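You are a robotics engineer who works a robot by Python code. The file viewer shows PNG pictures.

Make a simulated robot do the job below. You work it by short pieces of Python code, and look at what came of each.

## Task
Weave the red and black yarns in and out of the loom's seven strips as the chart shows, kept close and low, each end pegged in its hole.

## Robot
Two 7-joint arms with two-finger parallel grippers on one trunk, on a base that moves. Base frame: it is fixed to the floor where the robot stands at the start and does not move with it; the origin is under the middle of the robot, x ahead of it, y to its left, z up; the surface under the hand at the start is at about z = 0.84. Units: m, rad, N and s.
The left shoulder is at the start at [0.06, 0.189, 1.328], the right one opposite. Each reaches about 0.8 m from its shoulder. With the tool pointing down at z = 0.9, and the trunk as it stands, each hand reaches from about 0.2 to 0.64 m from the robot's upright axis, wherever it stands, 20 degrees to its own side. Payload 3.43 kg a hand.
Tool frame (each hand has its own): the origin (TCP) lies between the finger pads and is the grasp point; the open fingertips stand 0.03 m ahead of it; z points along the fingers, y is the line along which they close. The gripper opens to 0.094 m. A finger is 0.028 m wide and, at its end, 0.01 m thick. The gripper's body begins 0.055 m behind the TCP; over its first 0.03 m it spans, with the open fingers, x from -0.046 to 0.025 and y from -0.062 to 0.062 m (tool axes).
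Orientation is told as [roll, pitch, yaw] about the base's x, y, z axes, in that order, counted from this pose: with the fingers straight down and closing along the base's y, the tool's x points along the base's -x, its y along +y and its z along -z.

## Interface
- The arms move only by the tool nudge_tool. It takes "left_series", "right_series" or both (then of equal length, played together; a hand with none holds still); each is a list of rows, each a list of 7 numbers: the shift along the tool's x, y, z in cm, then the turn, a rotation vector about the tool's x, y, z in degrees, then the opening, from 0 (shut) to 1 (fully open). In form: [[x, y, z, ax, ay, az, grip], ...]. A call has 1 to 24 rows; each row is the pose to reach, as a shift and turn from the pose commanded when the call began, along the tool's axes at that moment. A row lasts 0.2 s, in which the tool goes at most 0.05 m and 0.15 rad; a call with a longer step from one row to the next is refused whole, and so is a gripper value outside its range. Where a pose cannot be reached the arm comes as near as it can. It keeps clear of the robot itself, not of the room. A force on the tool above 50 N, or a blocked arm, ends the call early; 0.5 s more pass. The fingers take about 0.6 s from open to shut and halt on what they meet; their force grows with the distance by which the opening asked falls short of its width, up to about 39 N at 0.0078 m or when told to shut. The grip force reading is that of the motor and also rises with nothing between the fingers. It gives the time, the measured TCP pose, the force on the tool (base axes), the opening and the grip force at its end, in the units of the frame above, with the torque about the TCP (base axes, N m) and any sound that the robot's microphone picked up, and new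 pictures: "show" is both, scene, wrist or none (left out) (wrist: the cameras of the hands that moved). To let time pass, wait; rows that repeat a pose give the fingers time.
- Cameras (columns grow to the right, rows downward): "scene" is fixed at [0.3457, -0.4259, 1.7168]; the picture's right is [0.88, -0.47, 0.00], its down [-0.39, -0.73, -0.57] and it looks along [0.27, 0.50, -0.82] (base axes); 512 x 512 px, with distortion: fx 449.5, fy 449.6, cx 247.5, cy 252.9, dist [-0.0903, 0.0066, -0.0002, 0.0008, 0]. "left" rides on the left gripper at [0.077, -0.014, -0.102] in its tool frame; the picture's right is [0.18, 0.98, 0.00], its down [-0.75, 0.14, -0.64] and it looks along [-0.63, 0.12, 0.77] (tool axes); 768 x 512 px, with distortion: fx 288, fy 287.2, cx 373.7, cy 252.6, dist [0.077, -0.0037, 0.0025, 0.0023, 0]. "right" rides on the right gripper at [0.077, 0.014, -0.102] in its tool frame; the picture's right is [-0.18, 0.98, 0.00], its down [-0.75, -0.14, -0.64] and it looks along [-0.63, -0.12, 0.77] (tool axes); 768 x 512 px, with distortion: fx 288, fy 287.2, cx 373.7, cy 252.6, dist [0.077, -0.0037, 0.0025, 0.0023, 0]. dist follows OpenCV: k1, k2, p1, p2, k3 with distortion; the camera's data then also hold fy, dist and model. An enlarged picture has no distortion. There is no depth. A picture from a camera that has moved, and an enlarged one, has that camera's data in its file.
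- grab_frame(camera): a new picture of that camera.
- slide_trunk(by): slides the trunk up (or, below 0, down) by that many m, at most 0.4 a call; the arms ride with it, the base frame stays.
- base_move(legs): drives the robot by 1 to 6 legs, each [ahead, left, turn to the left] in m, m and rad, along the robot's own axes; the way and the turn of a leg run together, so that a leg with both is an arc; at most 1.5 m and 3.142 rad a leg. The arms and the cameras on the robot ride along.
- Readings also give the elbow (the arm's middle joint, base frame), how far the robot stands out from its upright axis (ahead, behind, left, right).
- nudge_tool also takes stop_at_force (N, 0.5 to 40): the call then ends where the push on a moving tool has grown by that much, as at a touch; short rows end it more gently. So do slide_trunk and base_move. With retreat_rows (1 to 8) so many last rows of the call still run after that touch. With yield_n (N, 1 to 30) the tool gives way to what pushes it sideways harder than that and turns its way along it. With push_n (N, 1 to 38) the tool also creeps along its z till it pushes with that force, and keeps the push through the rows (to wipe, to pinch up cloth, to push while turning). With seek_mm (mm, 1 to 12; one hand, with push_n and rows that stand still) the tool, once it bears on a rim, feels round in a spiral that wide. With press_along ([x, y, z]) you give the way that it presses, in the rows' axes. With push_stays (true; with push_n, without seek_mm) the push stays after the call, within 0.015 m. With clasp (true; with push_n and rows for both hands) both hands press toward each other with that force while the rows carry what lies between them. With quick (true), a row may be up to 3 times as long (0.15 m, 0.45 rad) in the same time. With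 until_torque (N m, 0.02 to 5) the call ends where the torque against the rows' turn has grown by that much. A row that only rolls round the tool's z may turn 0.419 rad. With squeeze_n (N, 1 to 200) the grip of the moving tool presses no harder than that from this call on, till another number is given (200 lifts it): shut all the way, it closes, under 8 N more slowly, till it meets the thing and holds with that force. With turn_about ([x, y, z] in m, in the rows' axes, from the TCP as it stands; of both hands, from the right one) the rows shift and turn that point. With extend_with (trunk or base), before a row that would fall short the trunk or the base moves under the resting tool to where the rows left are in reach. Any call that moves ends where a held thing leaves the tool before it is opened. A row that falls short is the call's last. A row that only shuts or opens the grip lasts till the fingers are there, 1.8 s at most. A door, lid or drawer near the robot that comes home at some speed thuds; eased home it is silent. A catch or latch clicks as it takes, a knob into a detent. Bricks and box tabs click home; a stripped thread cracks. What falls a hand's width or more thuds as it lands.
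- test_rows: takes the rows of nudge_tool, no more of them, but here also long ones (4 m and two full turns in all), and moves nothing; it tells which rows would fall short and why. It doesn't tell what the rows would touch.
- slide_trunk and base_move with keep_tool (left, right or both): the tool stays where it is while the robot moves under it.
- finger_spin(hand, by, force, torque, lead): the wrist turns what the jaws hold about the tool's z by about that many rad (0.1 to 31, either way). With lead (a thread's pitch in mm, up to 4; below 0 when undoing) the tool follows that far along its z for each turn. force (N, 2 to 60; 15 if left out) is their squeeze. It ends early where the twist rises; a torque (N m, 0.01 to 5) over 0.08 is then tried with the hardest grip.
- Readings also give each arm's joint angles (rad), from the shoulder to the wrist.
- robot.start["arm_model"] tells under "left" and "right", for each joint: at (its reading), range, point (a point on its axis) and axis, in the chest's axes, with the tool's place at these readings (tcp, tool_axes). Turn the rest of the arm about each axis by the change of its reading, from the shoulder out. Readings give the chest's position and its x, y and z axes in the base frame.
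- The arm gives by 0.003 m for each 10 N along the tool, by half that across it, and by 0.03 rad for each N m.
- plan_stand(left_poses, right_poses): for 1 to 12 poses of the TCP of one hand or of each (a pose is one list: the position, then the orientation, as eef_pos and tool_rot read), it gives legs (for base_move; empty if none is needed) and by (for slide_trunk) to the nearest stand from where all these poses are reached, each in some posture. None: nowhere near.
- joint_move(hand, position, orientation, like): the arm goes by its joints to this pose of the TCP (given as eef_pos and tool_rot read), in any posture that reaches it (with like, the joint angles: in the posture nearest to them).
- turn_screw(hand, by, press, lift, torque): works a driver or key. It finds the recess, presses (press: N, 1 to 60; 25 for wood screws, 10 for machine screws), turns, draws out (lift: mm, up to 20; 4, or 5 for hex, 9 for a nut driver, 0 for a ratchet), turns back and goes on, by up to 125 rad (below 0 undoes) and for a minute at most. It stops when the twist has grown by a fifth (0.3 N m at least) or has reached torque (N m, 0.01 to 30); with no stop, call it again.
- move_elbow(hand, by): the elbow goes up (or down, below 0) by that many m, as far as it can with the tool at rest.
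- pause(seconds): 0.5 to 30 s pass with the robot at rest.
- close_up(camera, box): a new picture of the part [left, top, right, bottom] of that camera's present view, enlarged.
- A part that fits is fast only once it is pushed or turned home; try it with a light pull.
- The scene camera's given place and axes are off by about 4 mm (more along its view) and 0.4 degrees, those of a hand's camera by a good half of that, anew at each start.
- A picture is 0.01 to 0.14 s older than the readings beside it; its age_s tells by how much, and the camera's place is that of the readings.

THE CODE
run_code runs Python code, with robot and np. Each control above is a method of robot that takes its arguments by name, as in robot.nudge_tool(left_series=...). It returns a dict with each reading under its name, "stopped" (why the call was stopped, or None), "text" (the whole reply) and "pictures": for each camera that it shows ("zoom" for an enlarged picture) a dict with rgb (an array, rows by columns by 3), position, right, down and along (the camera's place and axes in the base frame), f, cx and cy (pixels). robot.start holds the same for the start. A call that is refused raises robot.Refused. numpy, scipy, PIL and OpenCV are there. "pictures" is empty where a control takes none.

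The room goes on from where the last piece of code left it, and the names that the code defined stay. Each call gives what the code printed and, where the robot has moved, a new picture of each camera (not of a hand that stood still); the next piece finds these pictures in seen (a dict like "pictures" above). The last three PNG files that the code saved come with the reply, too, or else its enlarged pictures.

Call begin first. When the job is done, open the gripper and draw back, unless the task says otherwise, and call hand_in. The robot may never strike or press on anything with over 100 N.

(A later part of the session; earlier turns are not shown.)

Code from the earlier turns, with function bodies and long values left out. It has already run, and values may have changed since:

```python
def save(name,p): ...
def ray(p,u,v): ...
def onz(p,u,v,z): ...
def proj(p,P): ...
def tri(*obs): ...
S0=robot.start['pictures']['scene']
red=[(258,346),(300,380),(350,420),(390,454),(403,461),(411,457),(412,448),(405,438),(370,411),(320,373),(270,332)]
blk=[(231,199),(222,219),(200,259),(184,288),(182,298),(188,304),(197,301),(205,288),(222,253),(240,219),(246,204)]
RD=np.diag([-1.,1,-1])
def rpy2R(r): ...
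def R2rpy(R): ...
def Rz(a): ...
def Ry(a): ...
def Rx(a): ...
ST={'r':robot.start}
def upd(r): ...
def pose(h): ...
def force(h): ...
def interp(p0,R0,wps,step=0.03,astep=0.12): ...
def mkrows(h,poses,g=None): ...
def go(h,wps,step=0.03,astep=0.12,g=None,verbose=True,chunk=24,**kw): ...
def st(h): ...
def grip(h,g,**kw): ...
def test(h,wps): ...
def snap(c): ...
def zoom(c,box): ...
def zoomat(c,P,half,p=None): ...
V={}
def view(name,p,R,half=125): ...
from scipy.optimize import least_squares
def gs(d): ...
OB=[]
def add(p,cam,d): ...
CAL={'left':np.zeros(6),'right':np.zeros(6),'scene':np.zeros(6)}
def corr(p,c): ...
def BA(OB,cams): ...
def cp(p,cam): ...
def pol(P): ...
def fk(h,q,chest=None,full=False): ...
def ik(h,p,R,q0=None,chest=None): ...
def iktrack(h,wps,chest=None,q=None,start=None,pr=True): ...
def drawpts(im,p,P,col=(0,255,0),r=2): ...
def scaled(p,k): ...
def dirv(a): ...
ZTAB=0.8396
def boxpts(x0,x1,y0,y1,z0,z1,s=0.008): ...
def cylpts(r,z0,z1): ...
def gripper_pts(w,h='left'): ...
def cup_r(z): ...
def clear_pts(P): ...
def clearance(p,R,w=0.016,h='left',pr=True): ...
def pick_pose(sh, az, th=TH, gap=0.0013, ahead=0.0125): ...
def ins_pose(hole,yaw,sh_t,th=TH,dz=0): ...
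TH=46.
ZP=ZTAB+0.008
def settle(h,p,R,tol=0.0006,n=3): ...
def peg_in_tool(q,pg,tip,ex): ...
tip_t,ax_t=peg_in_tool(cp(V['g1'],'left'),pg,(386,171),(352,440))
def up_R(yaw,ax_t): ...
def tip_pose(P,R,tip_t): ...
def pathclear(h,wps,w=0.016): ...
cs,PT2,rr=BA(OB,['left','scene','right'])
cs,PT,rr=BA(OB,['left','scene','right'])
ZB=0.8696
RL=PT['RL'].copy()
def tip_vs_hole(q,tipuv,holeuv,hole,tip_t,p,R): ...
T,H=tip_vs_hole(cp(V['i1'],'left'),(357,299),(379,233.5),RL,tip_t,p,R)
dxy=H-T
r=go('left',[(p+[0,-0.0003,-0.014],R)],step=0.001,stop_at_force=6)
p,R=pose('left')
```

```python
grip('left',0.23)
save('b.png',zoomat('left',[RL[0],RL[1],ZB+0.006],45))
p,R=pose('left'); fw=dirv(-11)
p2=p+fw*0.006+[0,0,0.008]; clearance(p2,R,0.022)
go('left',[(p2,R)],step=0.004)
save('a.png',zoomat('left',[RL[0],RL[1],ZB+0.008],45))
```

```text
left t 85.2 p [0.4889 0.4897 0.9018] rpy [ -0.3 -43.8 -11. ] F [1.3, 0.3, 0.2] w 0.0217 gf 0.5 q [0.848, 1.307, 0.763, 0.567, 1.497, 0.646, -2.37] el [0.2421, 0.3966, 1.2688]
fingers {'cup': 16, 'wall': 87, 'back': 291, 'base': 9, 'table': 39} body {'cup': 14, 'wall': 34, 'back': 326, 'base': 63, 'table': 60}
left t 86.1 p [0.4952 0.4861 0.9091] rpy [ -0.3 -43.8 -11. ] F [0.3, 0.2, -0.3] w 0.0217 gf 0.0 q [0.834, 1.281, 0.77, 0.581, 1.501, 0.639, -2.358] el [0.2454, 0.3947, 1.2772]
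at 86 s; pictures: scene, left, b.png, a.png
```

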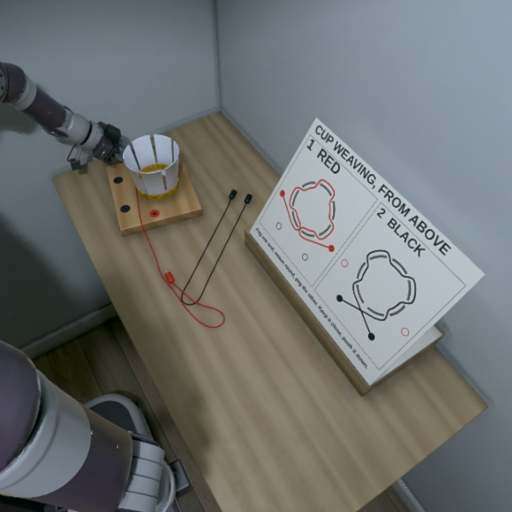

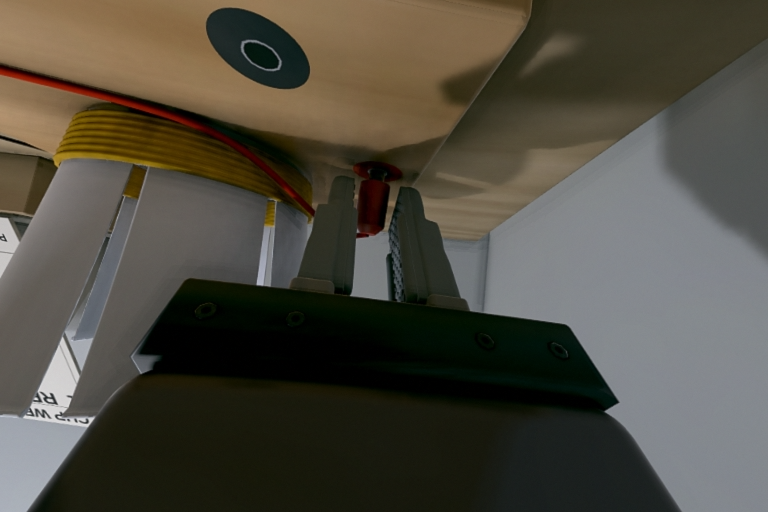

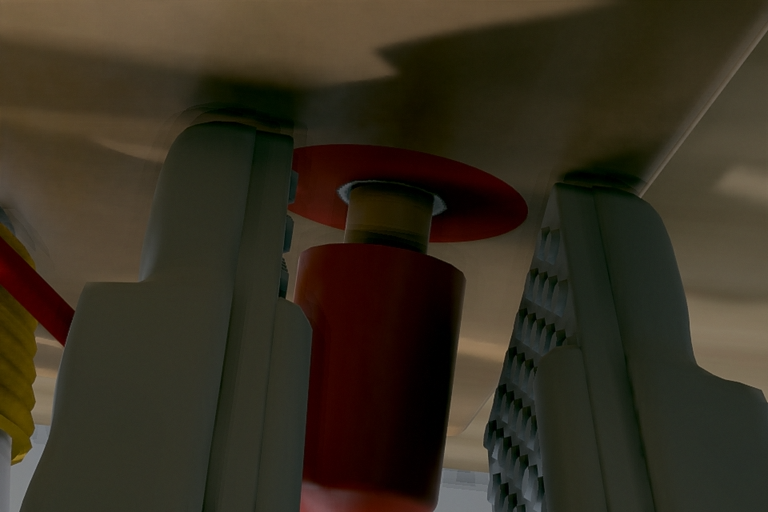

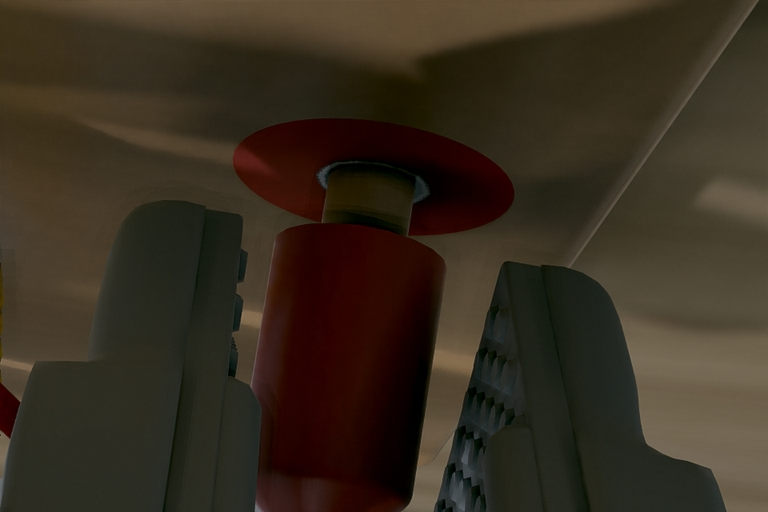

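```python
p,R=pose('left')
go('left',[(p+[0,0.0005,0.002],R)])
grip('left',0.0,squeeze_n=32)
p,R=pose('left')
r=go('left',[(p+[0,0,-0.011],R)],step=0.001,stop_at_force=18)
print([l for l in r['text'].split('\n') if 'sound' in l or 'click' in l or 'torque' in l])
save('a.png',zoomat('left',[RL[0],RL[1],ZB+0.006],45))
p,R=pose('left'); print(p+R@np.array([0.014,0,0.03]))
```

```text
left t 86.9 p [0.495  0.4892 0.9114] rpy [ -0.3 -43.8 -10.9] F [-0.3, -0.2, -0.7] w 0.0217 gf 0.1 q [0.836, 1.272, 0.771, 0.586, 1.497, 0.641, -2.354] el [0.2447, 0.395, 1.28]
left t 87.7 p [0.4948 0.4892 0.9113] rpy [ -0.5 -43.8 -10.8] F [0.5, -0.5, -0.2] w 0.0147 gf 28.1 q [0.836, 1.274, 0.768, 0.586, 1.492, 0.642, -2.349] el [0.2469, 0.3943, 1.2796]
left t 90.2 p [0.4946 0.4868 0.9043] rpy [ -0.3 -44.3 -10.9] F [-0.3, -1.1, 9.8] w 0.0146 gf 27.2 q [0.838, 1.318, 0.75, 0.557, 1.496, 0.646, -2.353] el [0.2456, 0.394, 1.2655]
['left_ft_torque: [-0.02, -0.16, -0.03]', 'right_ft_torque: [0.04, 0.02, -0.01]']
[0.5053 0.4845 0.873 ]
at 90 s; pictures: scene, left, a.png
```

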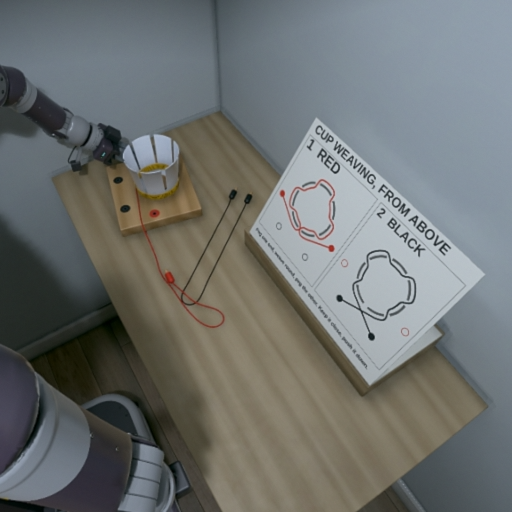

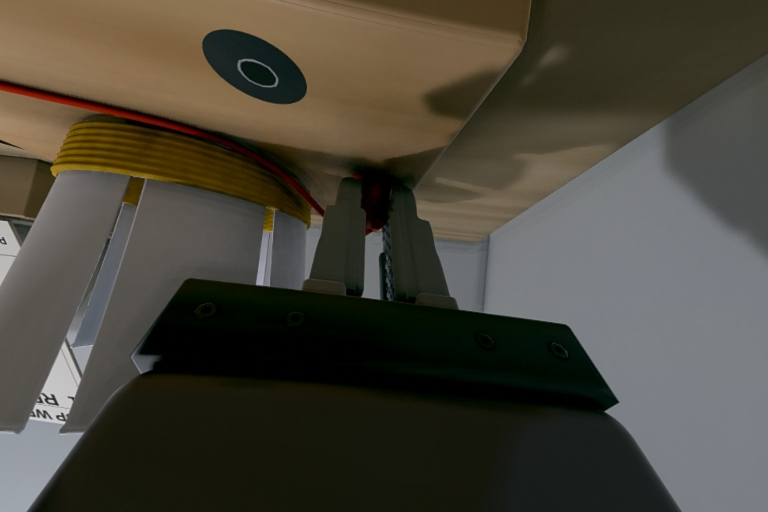

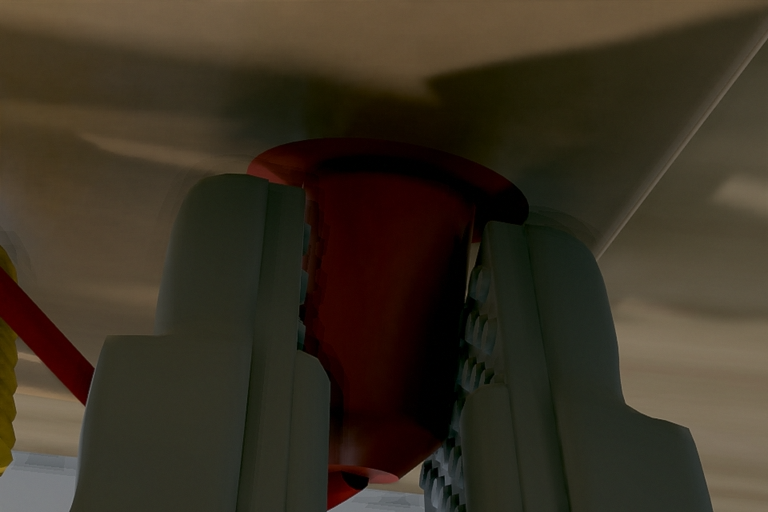

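```python
p,R=pose('left')
r=go('left',[(p+[0,0,-0.0025],R)],step=0.0007,stop_at_force=10)
p,R=pose('left'); print(p+R@np.array([0.014,0,0.03]))
go('left',[(p+[0,0,0.005],R)],step=0.002) if False else None
# unload first, then open
go('left',[(p+[0,0,0.0045],R)],step=0.0015)
grip('left',0.28)
save('a.png',zoomat('left',[RL[0],RL[1],ZB+0.008],45))
```

```text
left t 91.3 p [0.4944 0.4867 0.9041] rpy [ -0.2 -44.4 -10.9] F [1.7, -2.1, 13.5] w 0.0146 gf 27.4 q [0.838, 1.318, 0.759, 0.552, 1.506, 0.646, -2.361] el [0.2419, 0.3968, 1.269]
[0.5052 0.4845 0.8729]
left t 92.1 p [0.4946 0.4866 0.9043] rpy [ -0.1 -44.1 -10.8] F [0.3, -1.1, 3.3] w 0.0146 gf 26.9 q [0.836, 1.302, 0.77, 0.559, 1.51, 0.639, -2.361] el [0.2438, 0.392, 1.2709]
left t 92.7 p [0.4954 0.4878 0.9021] rpy [ -0.3 -44.1 -10.7] F [-0.7, 0.5, -0.4] w 0.0267 gf 0.2 q [0.836, 1.304, 0.77, 0.559, 1.508, 0.639, -2.363] el [0.2436, 0.3931, 1.27]
at 93 s; pictures: scene, left, a.png
```

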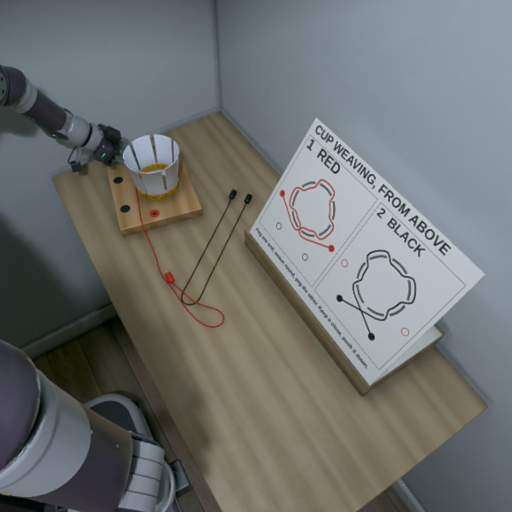

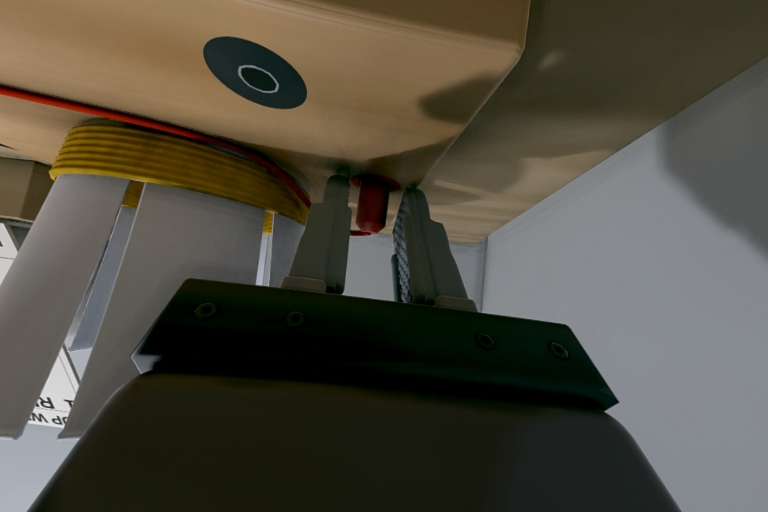

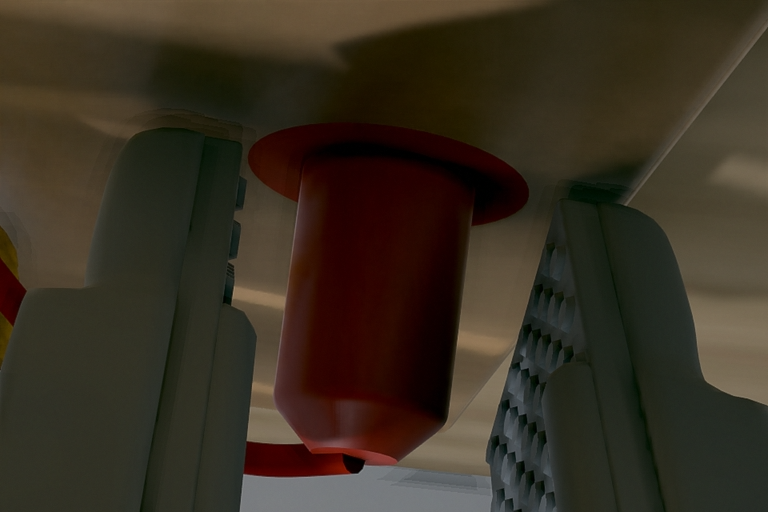

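```python
rim=np.array([PT[k] for k in PT if k[0] in 'ab'])
s=least_squares(lambda x:np.hypot(rim[:,0]-x[0],rim[:,1]-x[1])-x[2],[.53,.39,.06]); CC=s.x[:2]; RT=s.x[2]; ZT=rim[:,2].mean()+0.001; print(CC,RT,ZT)
p,R=pose('left')
go('left',[(p+[0,0,0.004],R),(p-R[:,2]*0.045+[0,0,0.004],R)],step=0.008)
save('a.png',zoomat('left',[RL[0],RL[1]-0.02,ZB+0.015],80))
wps=[([0.435,0.485,0.97],Rz(-15)@Ry(-22)@RD),([0.40,0.42,1.0],Rz(-20)@RD),([0.42,0.20,0.98],Rz(-80)@RD),([0.447,0.135,0.93],Rz(-90)@RD)]
pathclear('left',wps,0.03)
go('left',wps,step=0.03,astep=0.12)
V['p2']=zoomat('left',[0.447,0.13,ZP],70); save('b.png',V['p2'])
```

```text
[0.5283 0.3888] 0.0667224665590135 0.9776725727650497
left t 94.6 p [0.4645 0.4947 0.9402] rpy [ -0.3 -44.1 -10.7] F [-0.2, -0.3, 0.1] w 0.0267 gf 0.0 q [0.901, 1.08, 0.92, 0.67, 1.504, 0.667, -2.429] el [0.2294, 0.4009, 1.31]
{'cup': 25, 'wall': 31, 'back': 315, 'base': 46, 'table': 60}
left t 99.1 p [0.4473 0.135  0.9274] rpy [ -0.2   0.2 -90.2] F [0.8, 0.5, -0.1] w 0.0267 gf 0.1 q [-0.143, 1.037, 0.478, 1.407, -0.017, 0.223, -1.415] el [0.3554, 0.148, 1.3922]
at 99 s; pictures: scene, left, a.png, b.png
```

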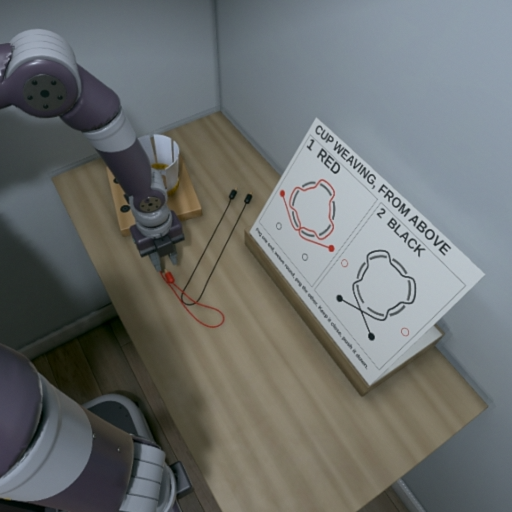

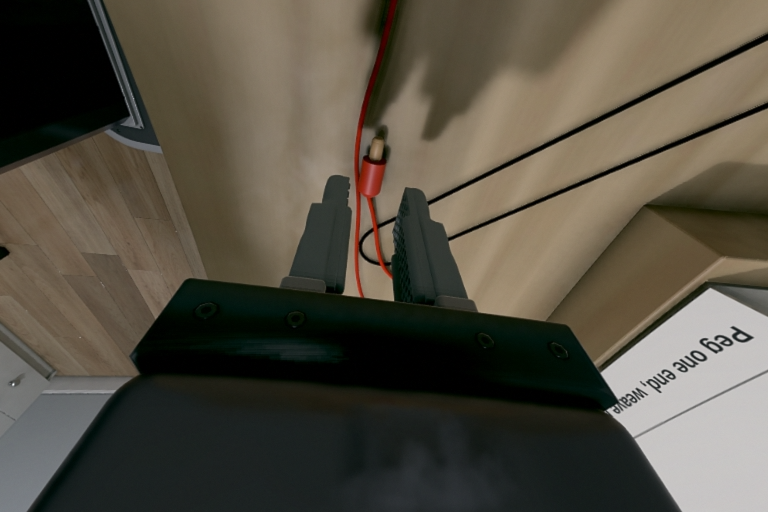

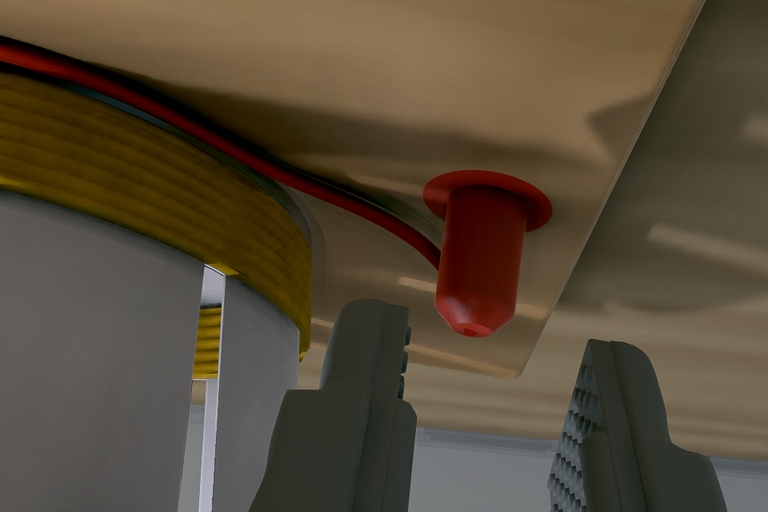

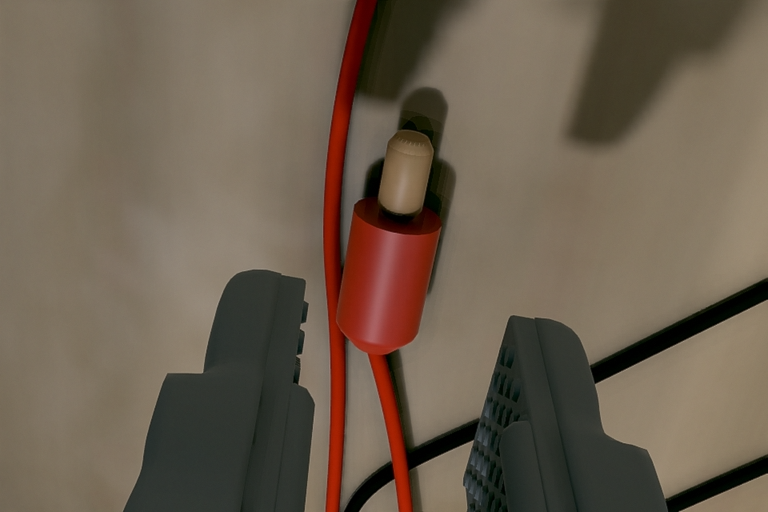

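```python
def pegpose(q,tip,ex,z=None):
    z=ZP if z is None else z
    t_,e_=onz(q,*tip,z),onz(q,*ex,z); az=np.degrees(np.arctan2(*(t_-e_)[[1,0]])); m=(t_+e_)/2
    print('tip',t_,'exit',e_,'az %.1f len %.4f'%(az,np.linalg.norm(t_-e_)))
    return m+0.006*dirv(az),az
s_,az=pegpose(cp(V['p2'],'left'),(411,138),(375,347))
c=s_-0.011*dirv(az); Rg=Rz(az-180)@RD
zg=ZTAB+0.03+0.0042
go('left',[([c[0],c[1],0.885],Rg)],g=0.32); go('left',[([c[0],c[1],zg],Rg)],step=0.004)
grip('left',0.0,squeeze_n=12)
Rn=Rz(68-180)@RD
go('left',[([c[0]+0.004,c[1],zg+0.012],Rg),([0.478,0.185,zg+0.012],Rn)],step=0.01)
go('left',[([0.478,0.185,zg+0.0003],Rn)],step=0.003)
grip('left',0.36)
pp,Rp=pick_pose(np.array([0.478,0.185,ZP])+0.011*dirv(68),68,TH,gap=0,ahead=0.014)
wps=[([0.478,0.185,0.92],Rn),(pp+[0,0,0.04],Rp)]
iktrack('left',wps+[(pp,Rp)])
go('left',wps,astep=0.1)
V['p2']=zoomat('left',[0.478,0.185,ZP],70); save('a.png',V['p2'])
```

```text
tip [0.4487 0.1512 0.8476] exit [0.4496 0.1115 0.8476] az 91.3 len 0.0398
left t 100.6 p [0.4494 0.1268 0.8855] rpy [ -0.1   0.1 -88.8] F [-1.3, -0.5, -0.4] w 0.0294 gf 0.0 q [-0.159, 1.185, 0.463, 1.283, -0.007, 0.211, -1.386] el [0.3597, 0.1402, 1.3474]
left t 101.6 p [0.4488 0.1268 0.8721] rpy [ -0.2   0.2 -88.5] F [0.5, 0.0, -0.3] w 0.0294 gf 0.0 q [-0.159, 1.227, 0.457, 1.25, -0.01, 0.209, -1.374] el [0.3573, 0.1401, 1.3368]
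left t 103.3 p [0.4482 0.1256 0.8729] rpy [  0.3  -0.1 -88.4] F [0.1, 0.0, -0.5] w 0.0154 gf 10.9 q [-0.161, 1.222, 0.464, 1.255, 0.0, 0.195, -1.384] el [0.3573, 0.1401, 1.3368]
left t 105.8 p [0.478  0.1848 0.8861] rpy [  -0.4   -0.2 -111.9] F [-1.5, 0.6, -0.1] w 0.0153 gf 11.0 q [-0.007, 1.239, 0.412, 1.192, 0.005, 0.307, -1.951] el [0.3639, 0.1845, 1.3383]
left t 107.2 p [0.4794 0.1848 0.8744] rpy [  -0.1   -0.3 -112.4] F [0.6, -0.1, 0.2] w 0.0153 gf 11.3 q [-0.005, 1.278, 0.407, 1.161, 0.016, 0.298, -1.972] el [0.3645, 0.1873, 1.3294]
left t 107.7 p [0.4794 0.1846 0.8746] rpy [  -0.1    0.3 -112.4] F [0.0, -0.4, -0.4] w 0.0339 gf 0.1 q [-0.01, 1.274, 0.408, 1.162, -0.012, 0.293, -1.941] el [0.3681, 0.1855, 1.3283]
[0.478 0.185 0.92 ] q [-0.01  1.12  0.43  1.28  0.    0.3  -1.95] err 0.0000 0.000 wrist [0.478 0.185 1.125]
[0.472 0.171 0.911] q [-0.41  1.1   1.03  0.63 -1.22  0.87 -0.49] err 0.0000 0.000 wrist [0.417 0.035 1.053]
[0.472 0.171 0.871] q [-0.41  1.3   0.93  0.53 -1.21  0.87 -0.49] err 0.0000 0.000 wrist [0.417 0.035 1.013]
left t 110.9 p [0.4716 0.1725 0.9092] rpy [   0.2   45.8 -111.5] F [-0.6, 0.3, 0.1] w 0.0339 gf 0.1 q [-0.405, 1.14, 0.874, 0.826, -1.269, 0.846, -0.4] el [0.3125, 0.0811, 1.3049]
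at 111 s; pictures: scene, left, a.png
```

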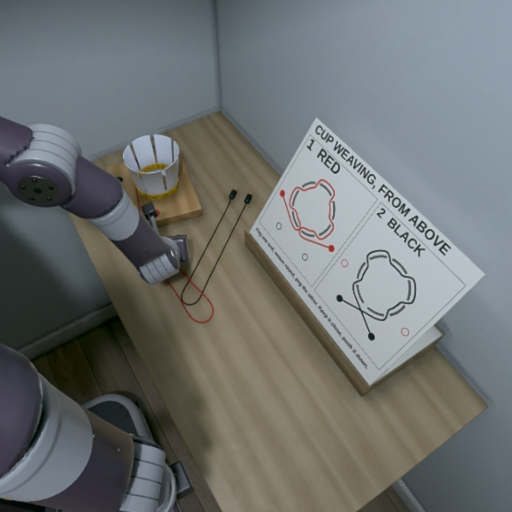

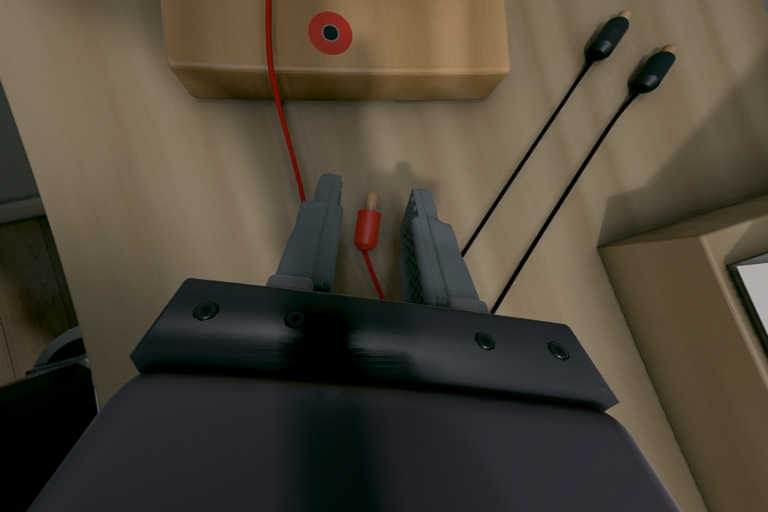

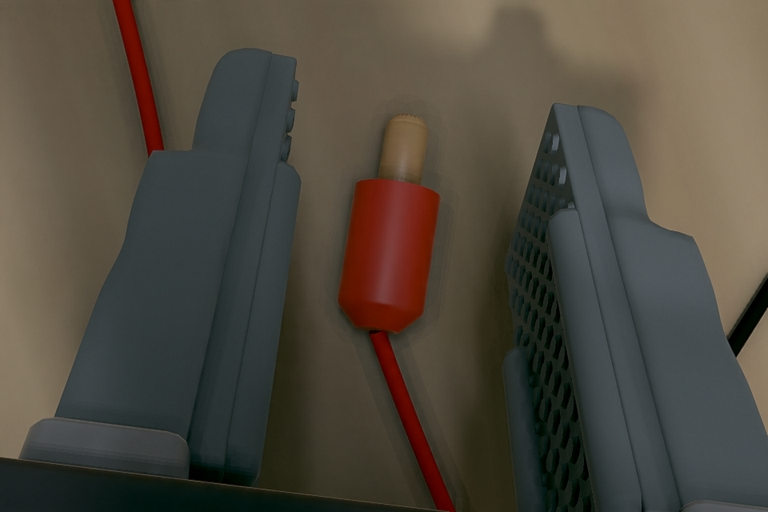

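```python
def slant_pick(s_,az,ahead=0.0135,sq=39):
    pp,Rp=pick_pose(s_,az,TH,gap=0.0,ahead=ahead)
    go('left',[(pp+[0,0,0.008],Rp)],step=0.012,verbose=False)
    go('left',[(pp+[0,0,0.0012],Rp)],step=0.002)
    p,R=pose('left'); print('off',(p-pp)*1000)
    go('left',[(pp+[0,0,0.0010],Rp)],step=0.002,stop_at_force=4)
    grip('left',0.0,squeeze_n=sq)
    pg=pose('left'); g=zoomat('left',s_,70)
    return pg,g
s_,az=pegpose(cp(V['p2'],'left'),(408,116),(377,330))
pg,V['g1']=slant_pick(s_,az,sq=200); save('a.png',V['g1'])
p,R=pose('left'); go('left',[(p+[0,0,0.05],R)],step=0.015)
```

```text
tip [0.4899 0.2098 0.8476] exit [0.4749 0.1726 0.8476] az 68.0 len 0.0401
left t 113.9 p [0.4748 0.1737 0.8718] rpy [   0.2   46.4 -112. ] F [0.2, -0.1, -0.8] w 0.0339 gf 0.2 q [-0.4, 1.33, 0.789, 0.705, -1.272, 0.857, -0.419] el [0.3114, 0.082, 1.2613]
off [-0.3321  0.4489  1.2895]
left t 114.4 p [0.4759 0.1727 0.8715] rpy [  -0.7   45.9 -112.6] F [0.0, 0.4, -0.1] w 0.0339 gf 0.0 q [-0.4, 1.333, 0.778, 0.709, -1.257, 0.853, -0.44] el [0.3113, 0.0846, 1.2602]
left t 115.0 p [0.4762 0.1733 0.8717] rpy [  -0.1   45.8 -112.2] F [-0.1, -0.2, 0.1] w 0.0138 gf 39.4 q [-0.396, 1.328, 0.785, 0.709, -1.265, 0.85, -0.429] el [0.3117, 0.0826, 1.2616]
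left t 116.3 p [0.4759 0.1727 0.9209] rpy [  -0.1   45.8 -112.2] F [-1.2, -1.1, -0.3] w 0.0139 gf 38.4 q [-0.4, 1.103, 0.873, 0.855, -1.271, 0.848, -0.419] el [0.3103, 0.0818, 1.3144]
at 116 s; pictures: scene, left, a.png
```

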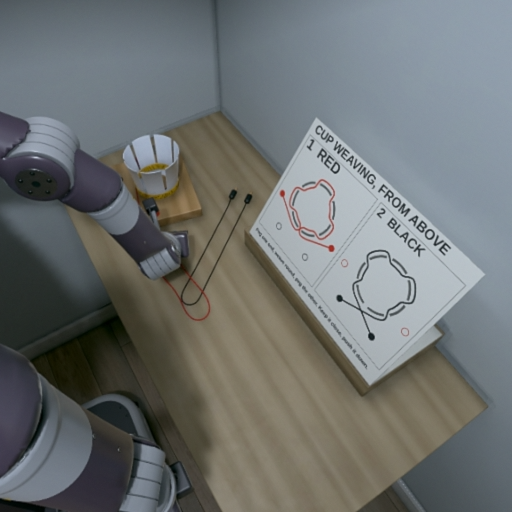

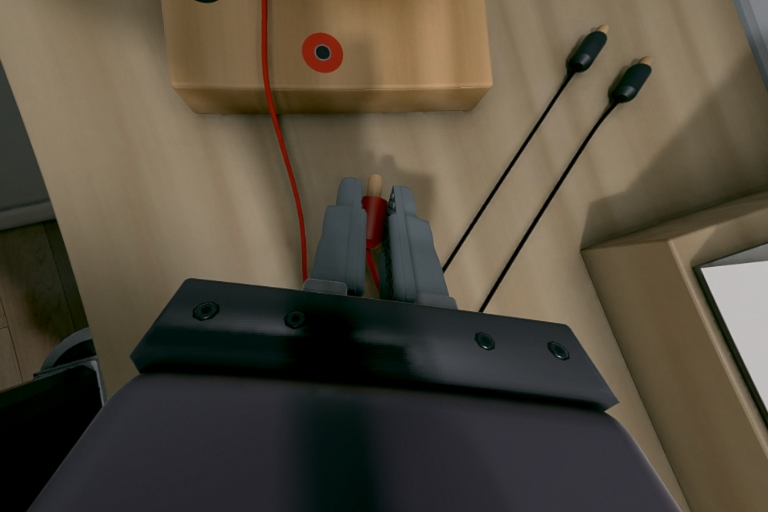

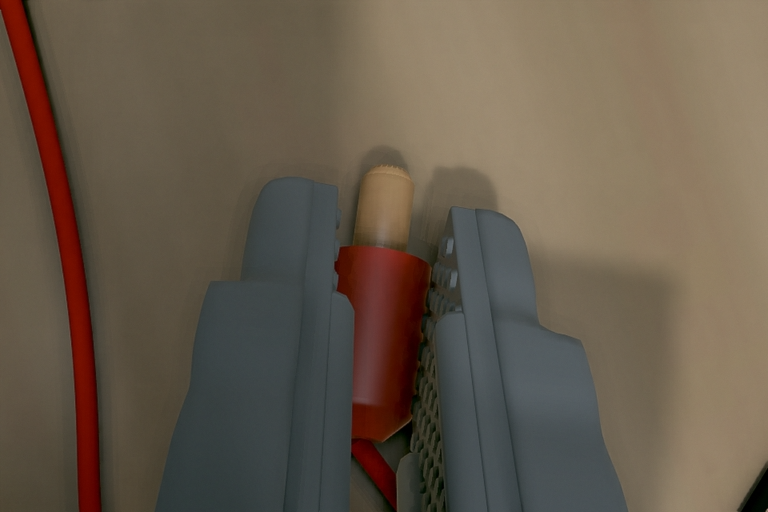

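```python
tip_t,ax_t=peg_in_tool(cp(V['g1'],'left'),pg,(389,169),(355,437)); print(tip_t,ax_t)
tip_t[1]=0; ax_t[1]=0; ex_t=tip_t-0.040*ax_t; print(ex_t)
s0=cp(S0,'scene')
from scipy.interpolate import splprep,splev
for y in (red,blk):
    P=np.array([onz(s0,*q,0.8415) for q in y]); tck,u=splprep(P[:,:2].T,s=0,k=2); Q=np.array(splev(np.linspace(0,1,400),tck)).T
    print(P[0],P[-1],np.linalg.norm(np.diff(P,axis=0),axis=1).sum(),np.linalg.norm(np.diff(Q,axis=0),axis=1).sum())
ch=np.array(ST['r']['chest position']); print(ch,ST['r']['trunk travel left (down, up)'])
def Rw(E,tau,rho=-135):
    phi=np.degrees(np.arctan2(E[1]-0.189,E[0]-0.06)); return Rz(phi)@Ry(-tau)@Rz(rho)@RD
for E in ([0.42,0.35,1.52],[0.48,0.28,1.5],[0.55,0.28,1.45],[0.62,0.33,1.4],[0.64,0.42,1.35],[0.56,0.49,1.3],[0.45,0.48,1.25],[0.42,0.4,1.2],[0.45,0.3,1.1],[0.45,0.05,1.3]):
    s_=''
    for tau in (0,15,30,45,60,75):
        R=Rw(E,tau); q,e,er=ik('left',np.array(E)-R@ex_t,R,[0.4,0.5,0,1.6,0,0.6,-2.3],ch+[0,0,0.08])
        s_+=' | %d:%s q6 %.2f'%(tau,'ok' if e<1e-4 and er<1e-3 else 'X',q[5])
        if tau==45: q45=q
    print(E,s_,q45.round(2))
```

```text
[ 0.0097 -0.0012  0.0445] [ 0.6967 -0.0091  0.7173]
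[-0.0182  0.      0.0158]
[ 0.5471 -0.1122  0.8415] [ 0.585  -0.0964  0.8415] 0.740654613714274 0.7427841305063447
[0.6826 0.2765 0.8415] [0.7089 0.243  0.8415] 0.6570490380952717 0.6597406737904737
[ 0.0022 -0.0008  1.335 ] [-0.908, 0.082]
[0.42, 0.35, 1.52]  | 0:X q6 0.94 | 15:X q6 0.94 | 30:ok q6 0.85 | 45:ok q6 0.48 | 60:X q6 0.08 | 75:ok q6 -0.41 [ 0.48 -0.14 -0.06  2.09  0.1   0.48 -2.49]
[0.48, 0.28, 1.5]  | 0:X q6 0.94 | 15:X q6 0.94 | 30:ok q6 0.80 | 45:ok q6 0.40 | 60:ok q6 -0.07 | 75:ok q6 -0.51 [ 0.27 -0.03 -0.03  2.02  0.1   0.4  -2.49]
[0.55, 0.28, 1.45]  | 0:X q6 0.94 | 15:X q6 0.94 | 30:ok q6 0.70 | 45:ok q6 0.27 | 60:ok q6 -0.19 | 75:ok q6 -0.65 [ 0.23  0.19  0.03  1.87  0.12  0.27 -2.5 ]
[0.62, 0.33, 1.4]  | 0:X q6 0.94 | 15:X q6 0.94 | 30:ok q6 0.70 | 45:ok q6 0.24 | 60:ok q6 -0.23 | 75:ok q6 -0.69 [ 0.28  0.48  0.03  1.61  0.11  0.24 -2.49]
[0.64, 0.42, 1.35]  | 0:X q6 0.94 | 15:X q6 0.94 | 30:ok q6 0.71 | 45:ok q6 0.21 | 60:ok q6 -0.26 | 75:ok q6 -0.71 [ 0.41  0.69  0.03  1.43  0.12  0.21 -2.49]
[0.56, 0.49, 1.3]  | 0:X q6 0.94 | 15:ok q6 0.94 | 30:ok q6 0.44 | 45:ok q6 -0.05 | 60:ok q6 -0.48 | 75:ok q6 -0.92 [ 0.58  0.74 -0.11  1.77 -0.55 -0.05 -1.83]
[0.45, 0.48, 1.25]  | 0:ok q6 0.94 | 15:ok q6 0.51 | 30:ok q6 0.10 | 45:ok q6 -0.38 | 60:ok q6 -0.83 | 75:ok q6 -1.26 [ 0.69  0.43  0.35  1.96 -0.09 -0.38 -2.3 ]
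[0.42, 0.4, 1.2]  | 0:ok q6 0.63 | 15:ok q6 0.22 | 30:ok q6 -0.22 | 45:ok q6 -0.67 | 60:ok q6 -1.12 | 75:ok q6 -1.52 [ 0.59  0.37  0.56  2.09 -0.06 -0.67 -2.34]
[0.45, 0.3, 1.1]  | 0:ok q6 0.40 | 15:ok q6 -0.05 | 30:ok q6 -0.47 | 45:ok q6 -0.91 | 60:ok q6 -1.34 | 75:ok q6 -1.67 [ 0.33  0.65  0.73  1.88 -0.05 -0.91 -2.36]
[0.45, 0.05, 1.3]  | 0:ok q6 0.88 | 15:ok q6 0.49 | 30:ok q6 0.11 | 45:ok q6 -0.37 | 60:ok q6 -0.84 | 75:ok q6 -1.29 [-0.29  0.13  0.34  2.25 -0.11 -0.37 -2.29]
at 116 s; pictures: none, as the robot has not moved
```

```python
p,R=pose('left')
go('left',[([0.43,0.24,1.0],Rz(-115)@RD)],astep=0.1)
r=upd(robot.slide_trunk(by=0.075)); st('left'); st('right'); print(r['trunk travel left (down, up)'])
wps=[([0.36,-0.25,1.15],Rz(20)@Ry(-50)@RD),([0.40,-0.12,1.15],Rz(60)@Ry(-85)@RD)]
iktrack('right',wps); r=test('right',wps)
```

```text
left t 118.7 p [0.4294 0.2422 1.0016] rpy [  -0.3    0.2 -114.9] F [-0.5, -0.4, -0.1] w 0.0139 gf 39.2 q [0.14, 0.991, 0.084, 1.881, -0.031, 0.187, -2.114] el [0.3461, 0.2314, 1.4644]
left t 120.1 p [0.4296 0.2414 1.0749] rpy [  -0.5    0.2 -114.9] F [0.4, -0.4, -0.4] w 0.0139 gf 39.4 q [0.14, 1.007, 0.061, 1.897, -0.035, 0.18, -2.11] el [0.3463, 0.2271, 1.5426]
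right t 120.1 p [ 0.2795 -0.3315  1.1757] rpy [-0.1  0.1 -0.1] F [0.9, 0.5, 0.1] w 0.094 gf 0.2 q [0.578, 0.22, 0.649, 2.096, -0.002, 0.176, -0.576] el [0.2094, -0.2846, 1.6411]
[-0.983, 0.007]
[ 0.36 -0.25  1.15] q [ 0.65 -0.18  1.64  1.58  2.03  0.81 -2.98] err 0.0008 0.033 wrist [ 0.217 -0.308  1.285]
[ 0.4  -0.12  1.15] q [ 0.27  0.03  1.64  1.25  1.76  0.94 -2.91] err 0.0047 0.491 wrist [ 0.305 -0.259  1.263]
right hand would fall short: row 2 (row 2: joint 3, 6, 7 at its end (1 is at the shoulder); short by 0.107 m and 0.733 rad; another posture of the arm reaches the last pose; with extend_with the robot looks for a place from which the rows are in reach)
at 121 s; pictures: scene, right, left
```

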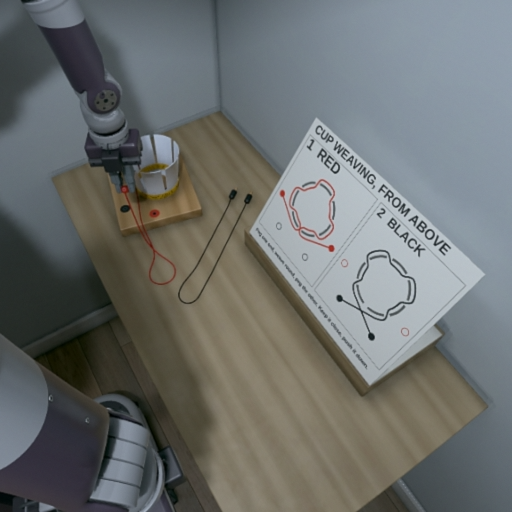

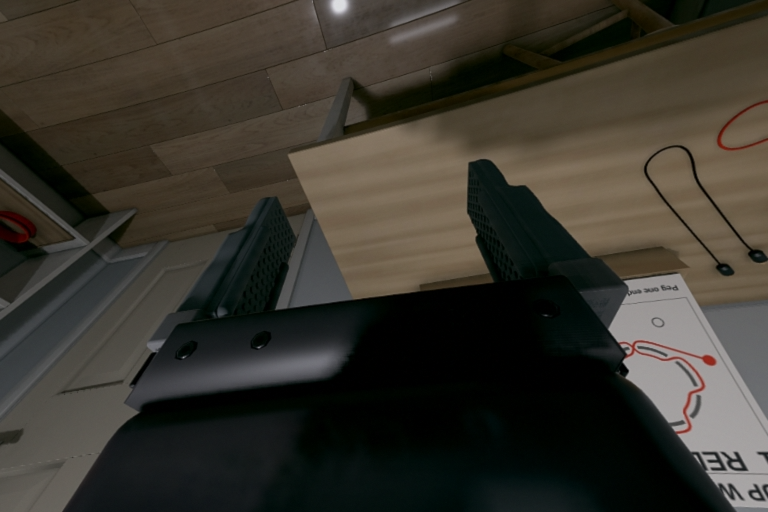

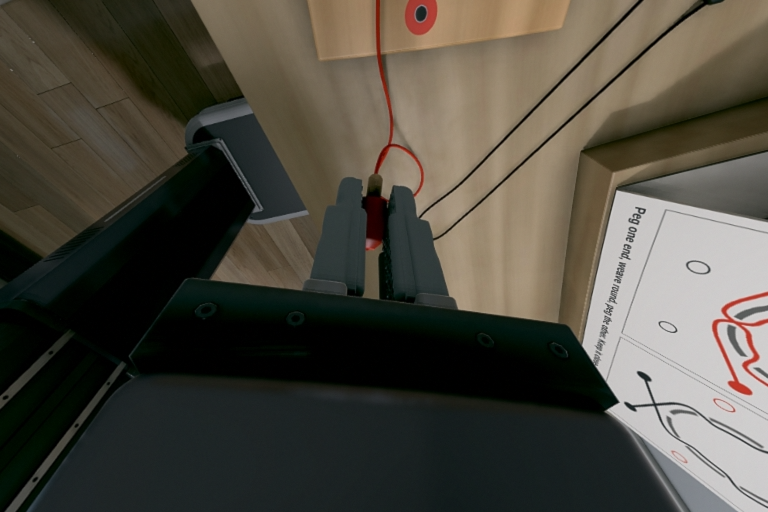

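```python
def wristpose(W,R): return np.array(W)+0.205*R[:,2],R
W=[0.33,-0.19,1.33]
wps=[wristpose([0.33,-0.19,1.38],RD),wristpose(W,Ry(-45)@RD),wristpose([0.33,-0.19,1.25],Rz(25)@Ry(-65)@RD),wristpose([0.33,-0.19,1.25],Rz(65)@Ry(-95)@RD)]
iktrack('right',wps); r=test('right',wps)
if 'short' not in r['text']: go('right',wps,astep=0.12)
```

```text
[ 0.33  -0.19   1.175] q [-0.    0.24  0.64  2.06 -0.01  0.2   0.01] err 0.0000 0.000 wrist [ 0.33 -0.19  1.38]
[ 0.475 -0.19   1.185] q [-0.    0.3   0.85  1.88  0.   -0.68 -0.  ] err 0.0000 0.000 wrist [ 0.33 -0.19  1.33]
[ 0.498 -0.111  1.163] q [-0.    0.54  0.98  1.65 -0.43 -1.16 -0.01] err 0.0000 0.000 wrist [ 0.33 -0.19  1.25]
[ 0.416 -0.005  1.268] q [-0.    0.51  1.02  1.62 -1.14 -1.66 -0.01] err 0.0000 0.000 wrist [ 0.33 -0.19  1.25]
every row is in reach
right t 127.2 p [ 0.4162 -0.0035  1.2663] rpy [ 177.   -85.2 -111.8] F [0.2, 0.0, -0.4] w 0.094 gf 0.1 q [0.003, 0.524, 1.016, 1.623, -1.143, -1.663, -0.016] el [0.2987, -0.1915, 1.5216]
at 127 s; pictures: scene, right
```

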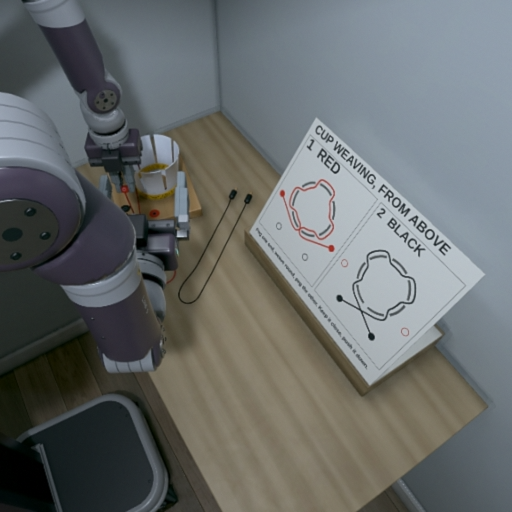

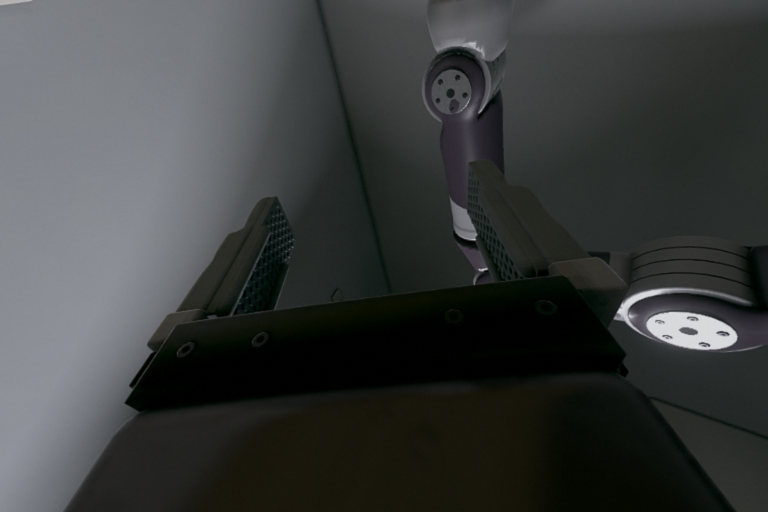

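```python
wps=[wristpose([0.31,-0.22,1.2],Rz(60)@Ry(-65)@RD),wristpose([0.31,-0.22,1.19],Rz(68)@Ry(-47)@RD)]
iktrack('right',wps); r=test('right',wps)
if 'short' not in r['text']: go('right',wps,astep=0.12)
RHO=-130
def Rw(E,rho=None):
    rho=RHO if rho is None else rho
    phi=np.degrees(np.arctan2(E[1]-0.189,E[0]-0.06)); rr_=np.hypot(E[1]-0.189,E[0]-0.06)
    tau=np.clip((E[2]-1.19)*110+(rr_-0.42)*75,0,45)
    return Rz(phi)@Ry(-tau)@Rz(rho)@RD
def Epose(E,rho=None): E=np.array(E,float); R=Rw(E,rho); return E-R@ex_t,R
def Enow(): p,R=pose('left'); return p+R@ex_t
def goE(Es,step=0.012,sub=0.02,**kw):
    E0=Enow(); wps=[]
    for E in Es:
        E=np.array(E,float); n=max(1,int(np.ceil(np.linalg.norm(E-E0)/step)))
        wps+=[Epose(E0+(E-E0)*i/n) for i in range(1,n+1)]; E0=E
    r=go('left',wps,step=0.045,astep=0.13,verbose=False,**kw); print('E',Enow(),'pol',np.round(pol(Enow()),3),'F',ST['r']['left_force'],'q',ST['r']['left_joint angles'],'w',ST['r']['left_grip_width']); return r
def cyl(r,a,z): return np.array([CC[0]+r*np.cos(np.radians(a)),CC[1]+r*np.sin(np.radians(a)),z])
GA=[171.5+360/7*k for k in range(16)]
CUP=np.array([CC[0],CC[1],0.925])
def look(extra=None,hs=58,hr=42,hl=None,left=True):
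    ims=[]
    a=zoomat('scene',CUP+[0,0,0.01],hs,S0)['rgb']; b_=zoomat('right',CUP+[0,0,0.01],hr)['rgb']
    b_=b_[::-1,::-1][:,64:704]
    ims=[a,b_]
    if left:
        f=snap('left'); d=np.linalg.norm(f['position']-CUP); h=hl or max(43,288*0.125/d)
        ims.append(zoomat('left',CUP,h,f)['rgb'][:,64:704])
    im=np.hstack(ims); save(extra or 'a.png',im); return im
goE([[0.42,0.30,1.25],[0.40,0.33,1.42]],step=0.025)
look()
```

```text
[ 0.403 -0.059  1.113] q [ 0.12  0.71  1.04  1.53 -1.11 -1.19 -0.14] err 0.0000 0.000 wrist [ 0.31 -0.22  1.2 ]
[ 0.366 -0.081  1.05 ] q [ 0.12  0.76  1.02  1.52 -1.18 -0.87 -0.19] err 0.0000 0.000 wrist [ 0.31 -0.22  1.19]
every row is in reach
right t 130.1 p [ 0.3672 -0.0806  1.0481] rpy [ -0.4 -47.   68.1] F [-0.3, 0.4, 0.7] w 0.094 gf 0.0 q [0.122, 0.761, 1.025, 1.513, -1.166, -0.874, -0.208] el [0.3152, -0.2218, 1.4614]
E [0.3982 0.3314 1.4185] pol [  0.142 203.813   1.418] F [-0.1, -0.1, -0.5] q [0.449, 0.122, -0.185, 2.149, 0.037, 0.688, -2.344] w 0.0143
at 136 s; pictures: scene, right, left, a.png
```

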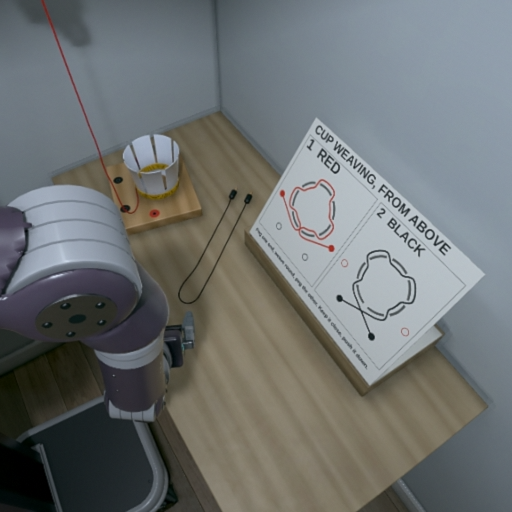

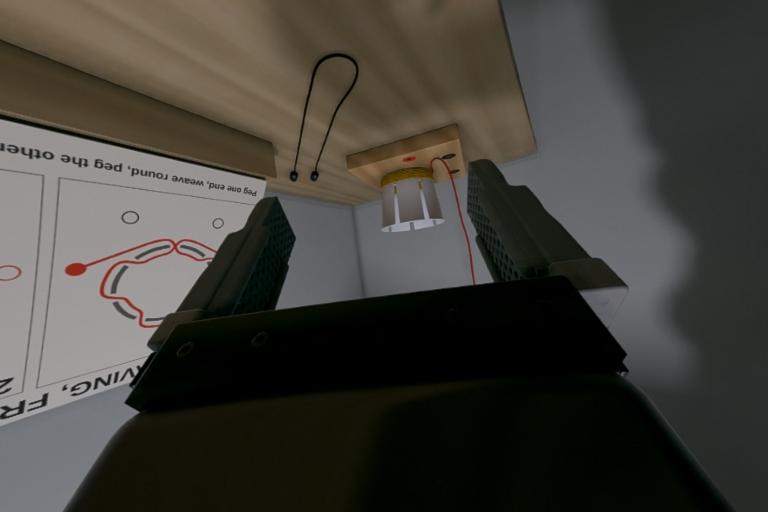

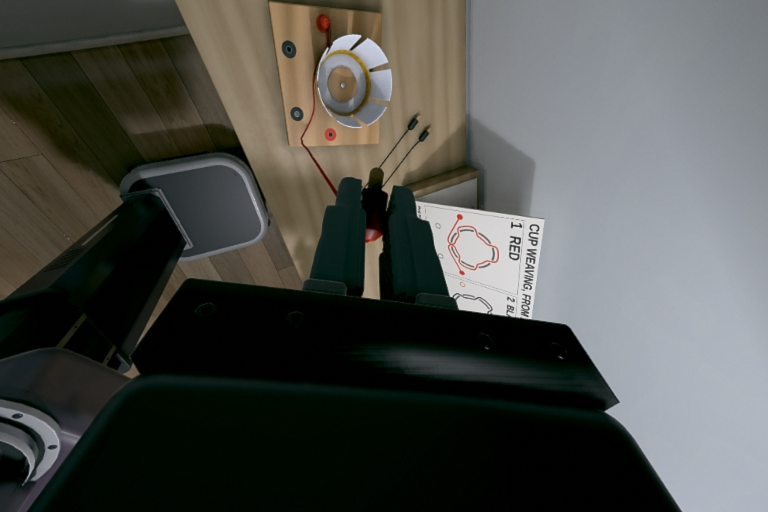

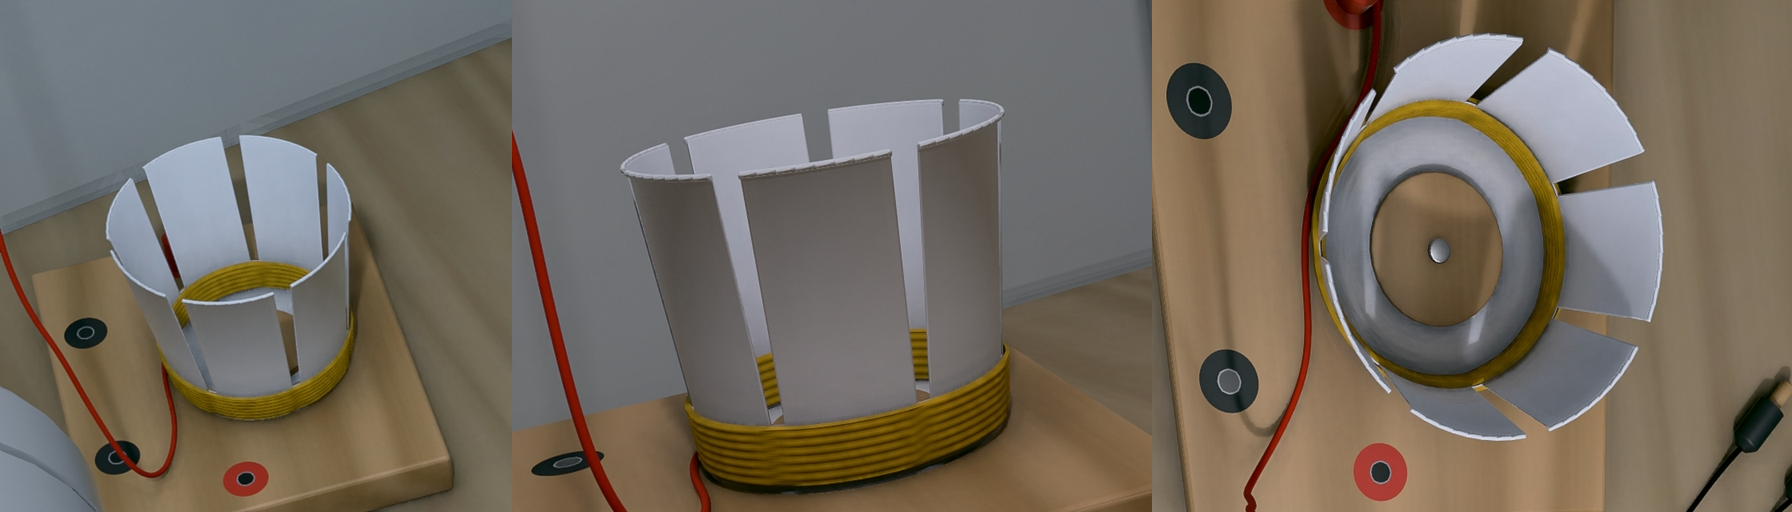

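```python
from scipy.optimize import brentq
def cat(A,E,L,n=200):
    A=np.array(A,float);E=np.array(E,float); d=np.linalg.norm((E-A)[:2]); h=E[2]-A[2]; u=(E-A)[:2]/d
    if L<=np.hypot(d,h): return None
    k=np.sqrt(L*L-h*h)/d; x=brentq(lambda x:np.sinh(x)/x-k,1e-6,50); a=d/(2*x)
    x0=d/2-a*np.arctanh(h/L); xs=np.linspace(0,d,n); zs=a*(np.cosh((xs-x0)/a)-np.cosh(x0/a))
    return np.c_[A[:2]+xs[:,None]*u,A[2]+zs],a
def catinfo(A,E,L):
    r=cat(A,E,L)
    if r is None: print('TAUT'); return
    P,a=r; i=np.argmax(P[:,2]>ZT); print('a %.3f zmin %.3f'%(a,P[:,2].min()),'rim crossing',np.round(pol(P[i]),3),'dist %.3f'%np.linalg.norm((P[i]-A)[:2]),'slack %.3f'%(L-np.linalg.norm(np.array(E)-A)))
ARL=np.array([*PT['RL'][:2],ZB+0.027]); LR=0.745
for E in ([0.40,0.33,1.50],[0.40,0.33,1.53],[0.40,0.31,1.53],[0.38,0.26,1.53],[0.36,0.22,1.52]): catinfo(ARL,E,LR)
goE([[0.385,0.28,1.50],[0.385,0.28,1.525]],step=0.012)
catinfo(ARL,Enow(),LR)
look()
```

```text
a 0.039 zmin 0.859 rim crossing [  0.095 187.507   0.981] dist 0.133 slack 0.112
a 0.043 zmin 0.875 rim crossing [  0.089 183.049   0.98 ] dist 0.123 slack 0.084
a 0.050 zmin 0.879 rim crossing [  0.087 188.802   0.979] dist 0.129 slack 0.079
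a 0.079 zmin 0.891 rim crossing [  0.091 196.205   0.979] dist 0.140 slack 0.060
a 0.111 zmin 0.895 rim crossing [  0.095 199.81    0.979] dist 0.147 slack 0.051
E [0.3861 0.2804 1.5268] pol [  0.179 217.321   1.527] F [-0.6, -0.1, -0.2] q [0.332, -0.089, -0.281, 2.108, 0.038, 0.86, -2.346] w 0.0143
a 0.065 zmin 0.885 rim crossing [  0.093 194.736   0.979] dist 0.139 slack 0.071
at 139 s; pictures: scene, left, a.png
```

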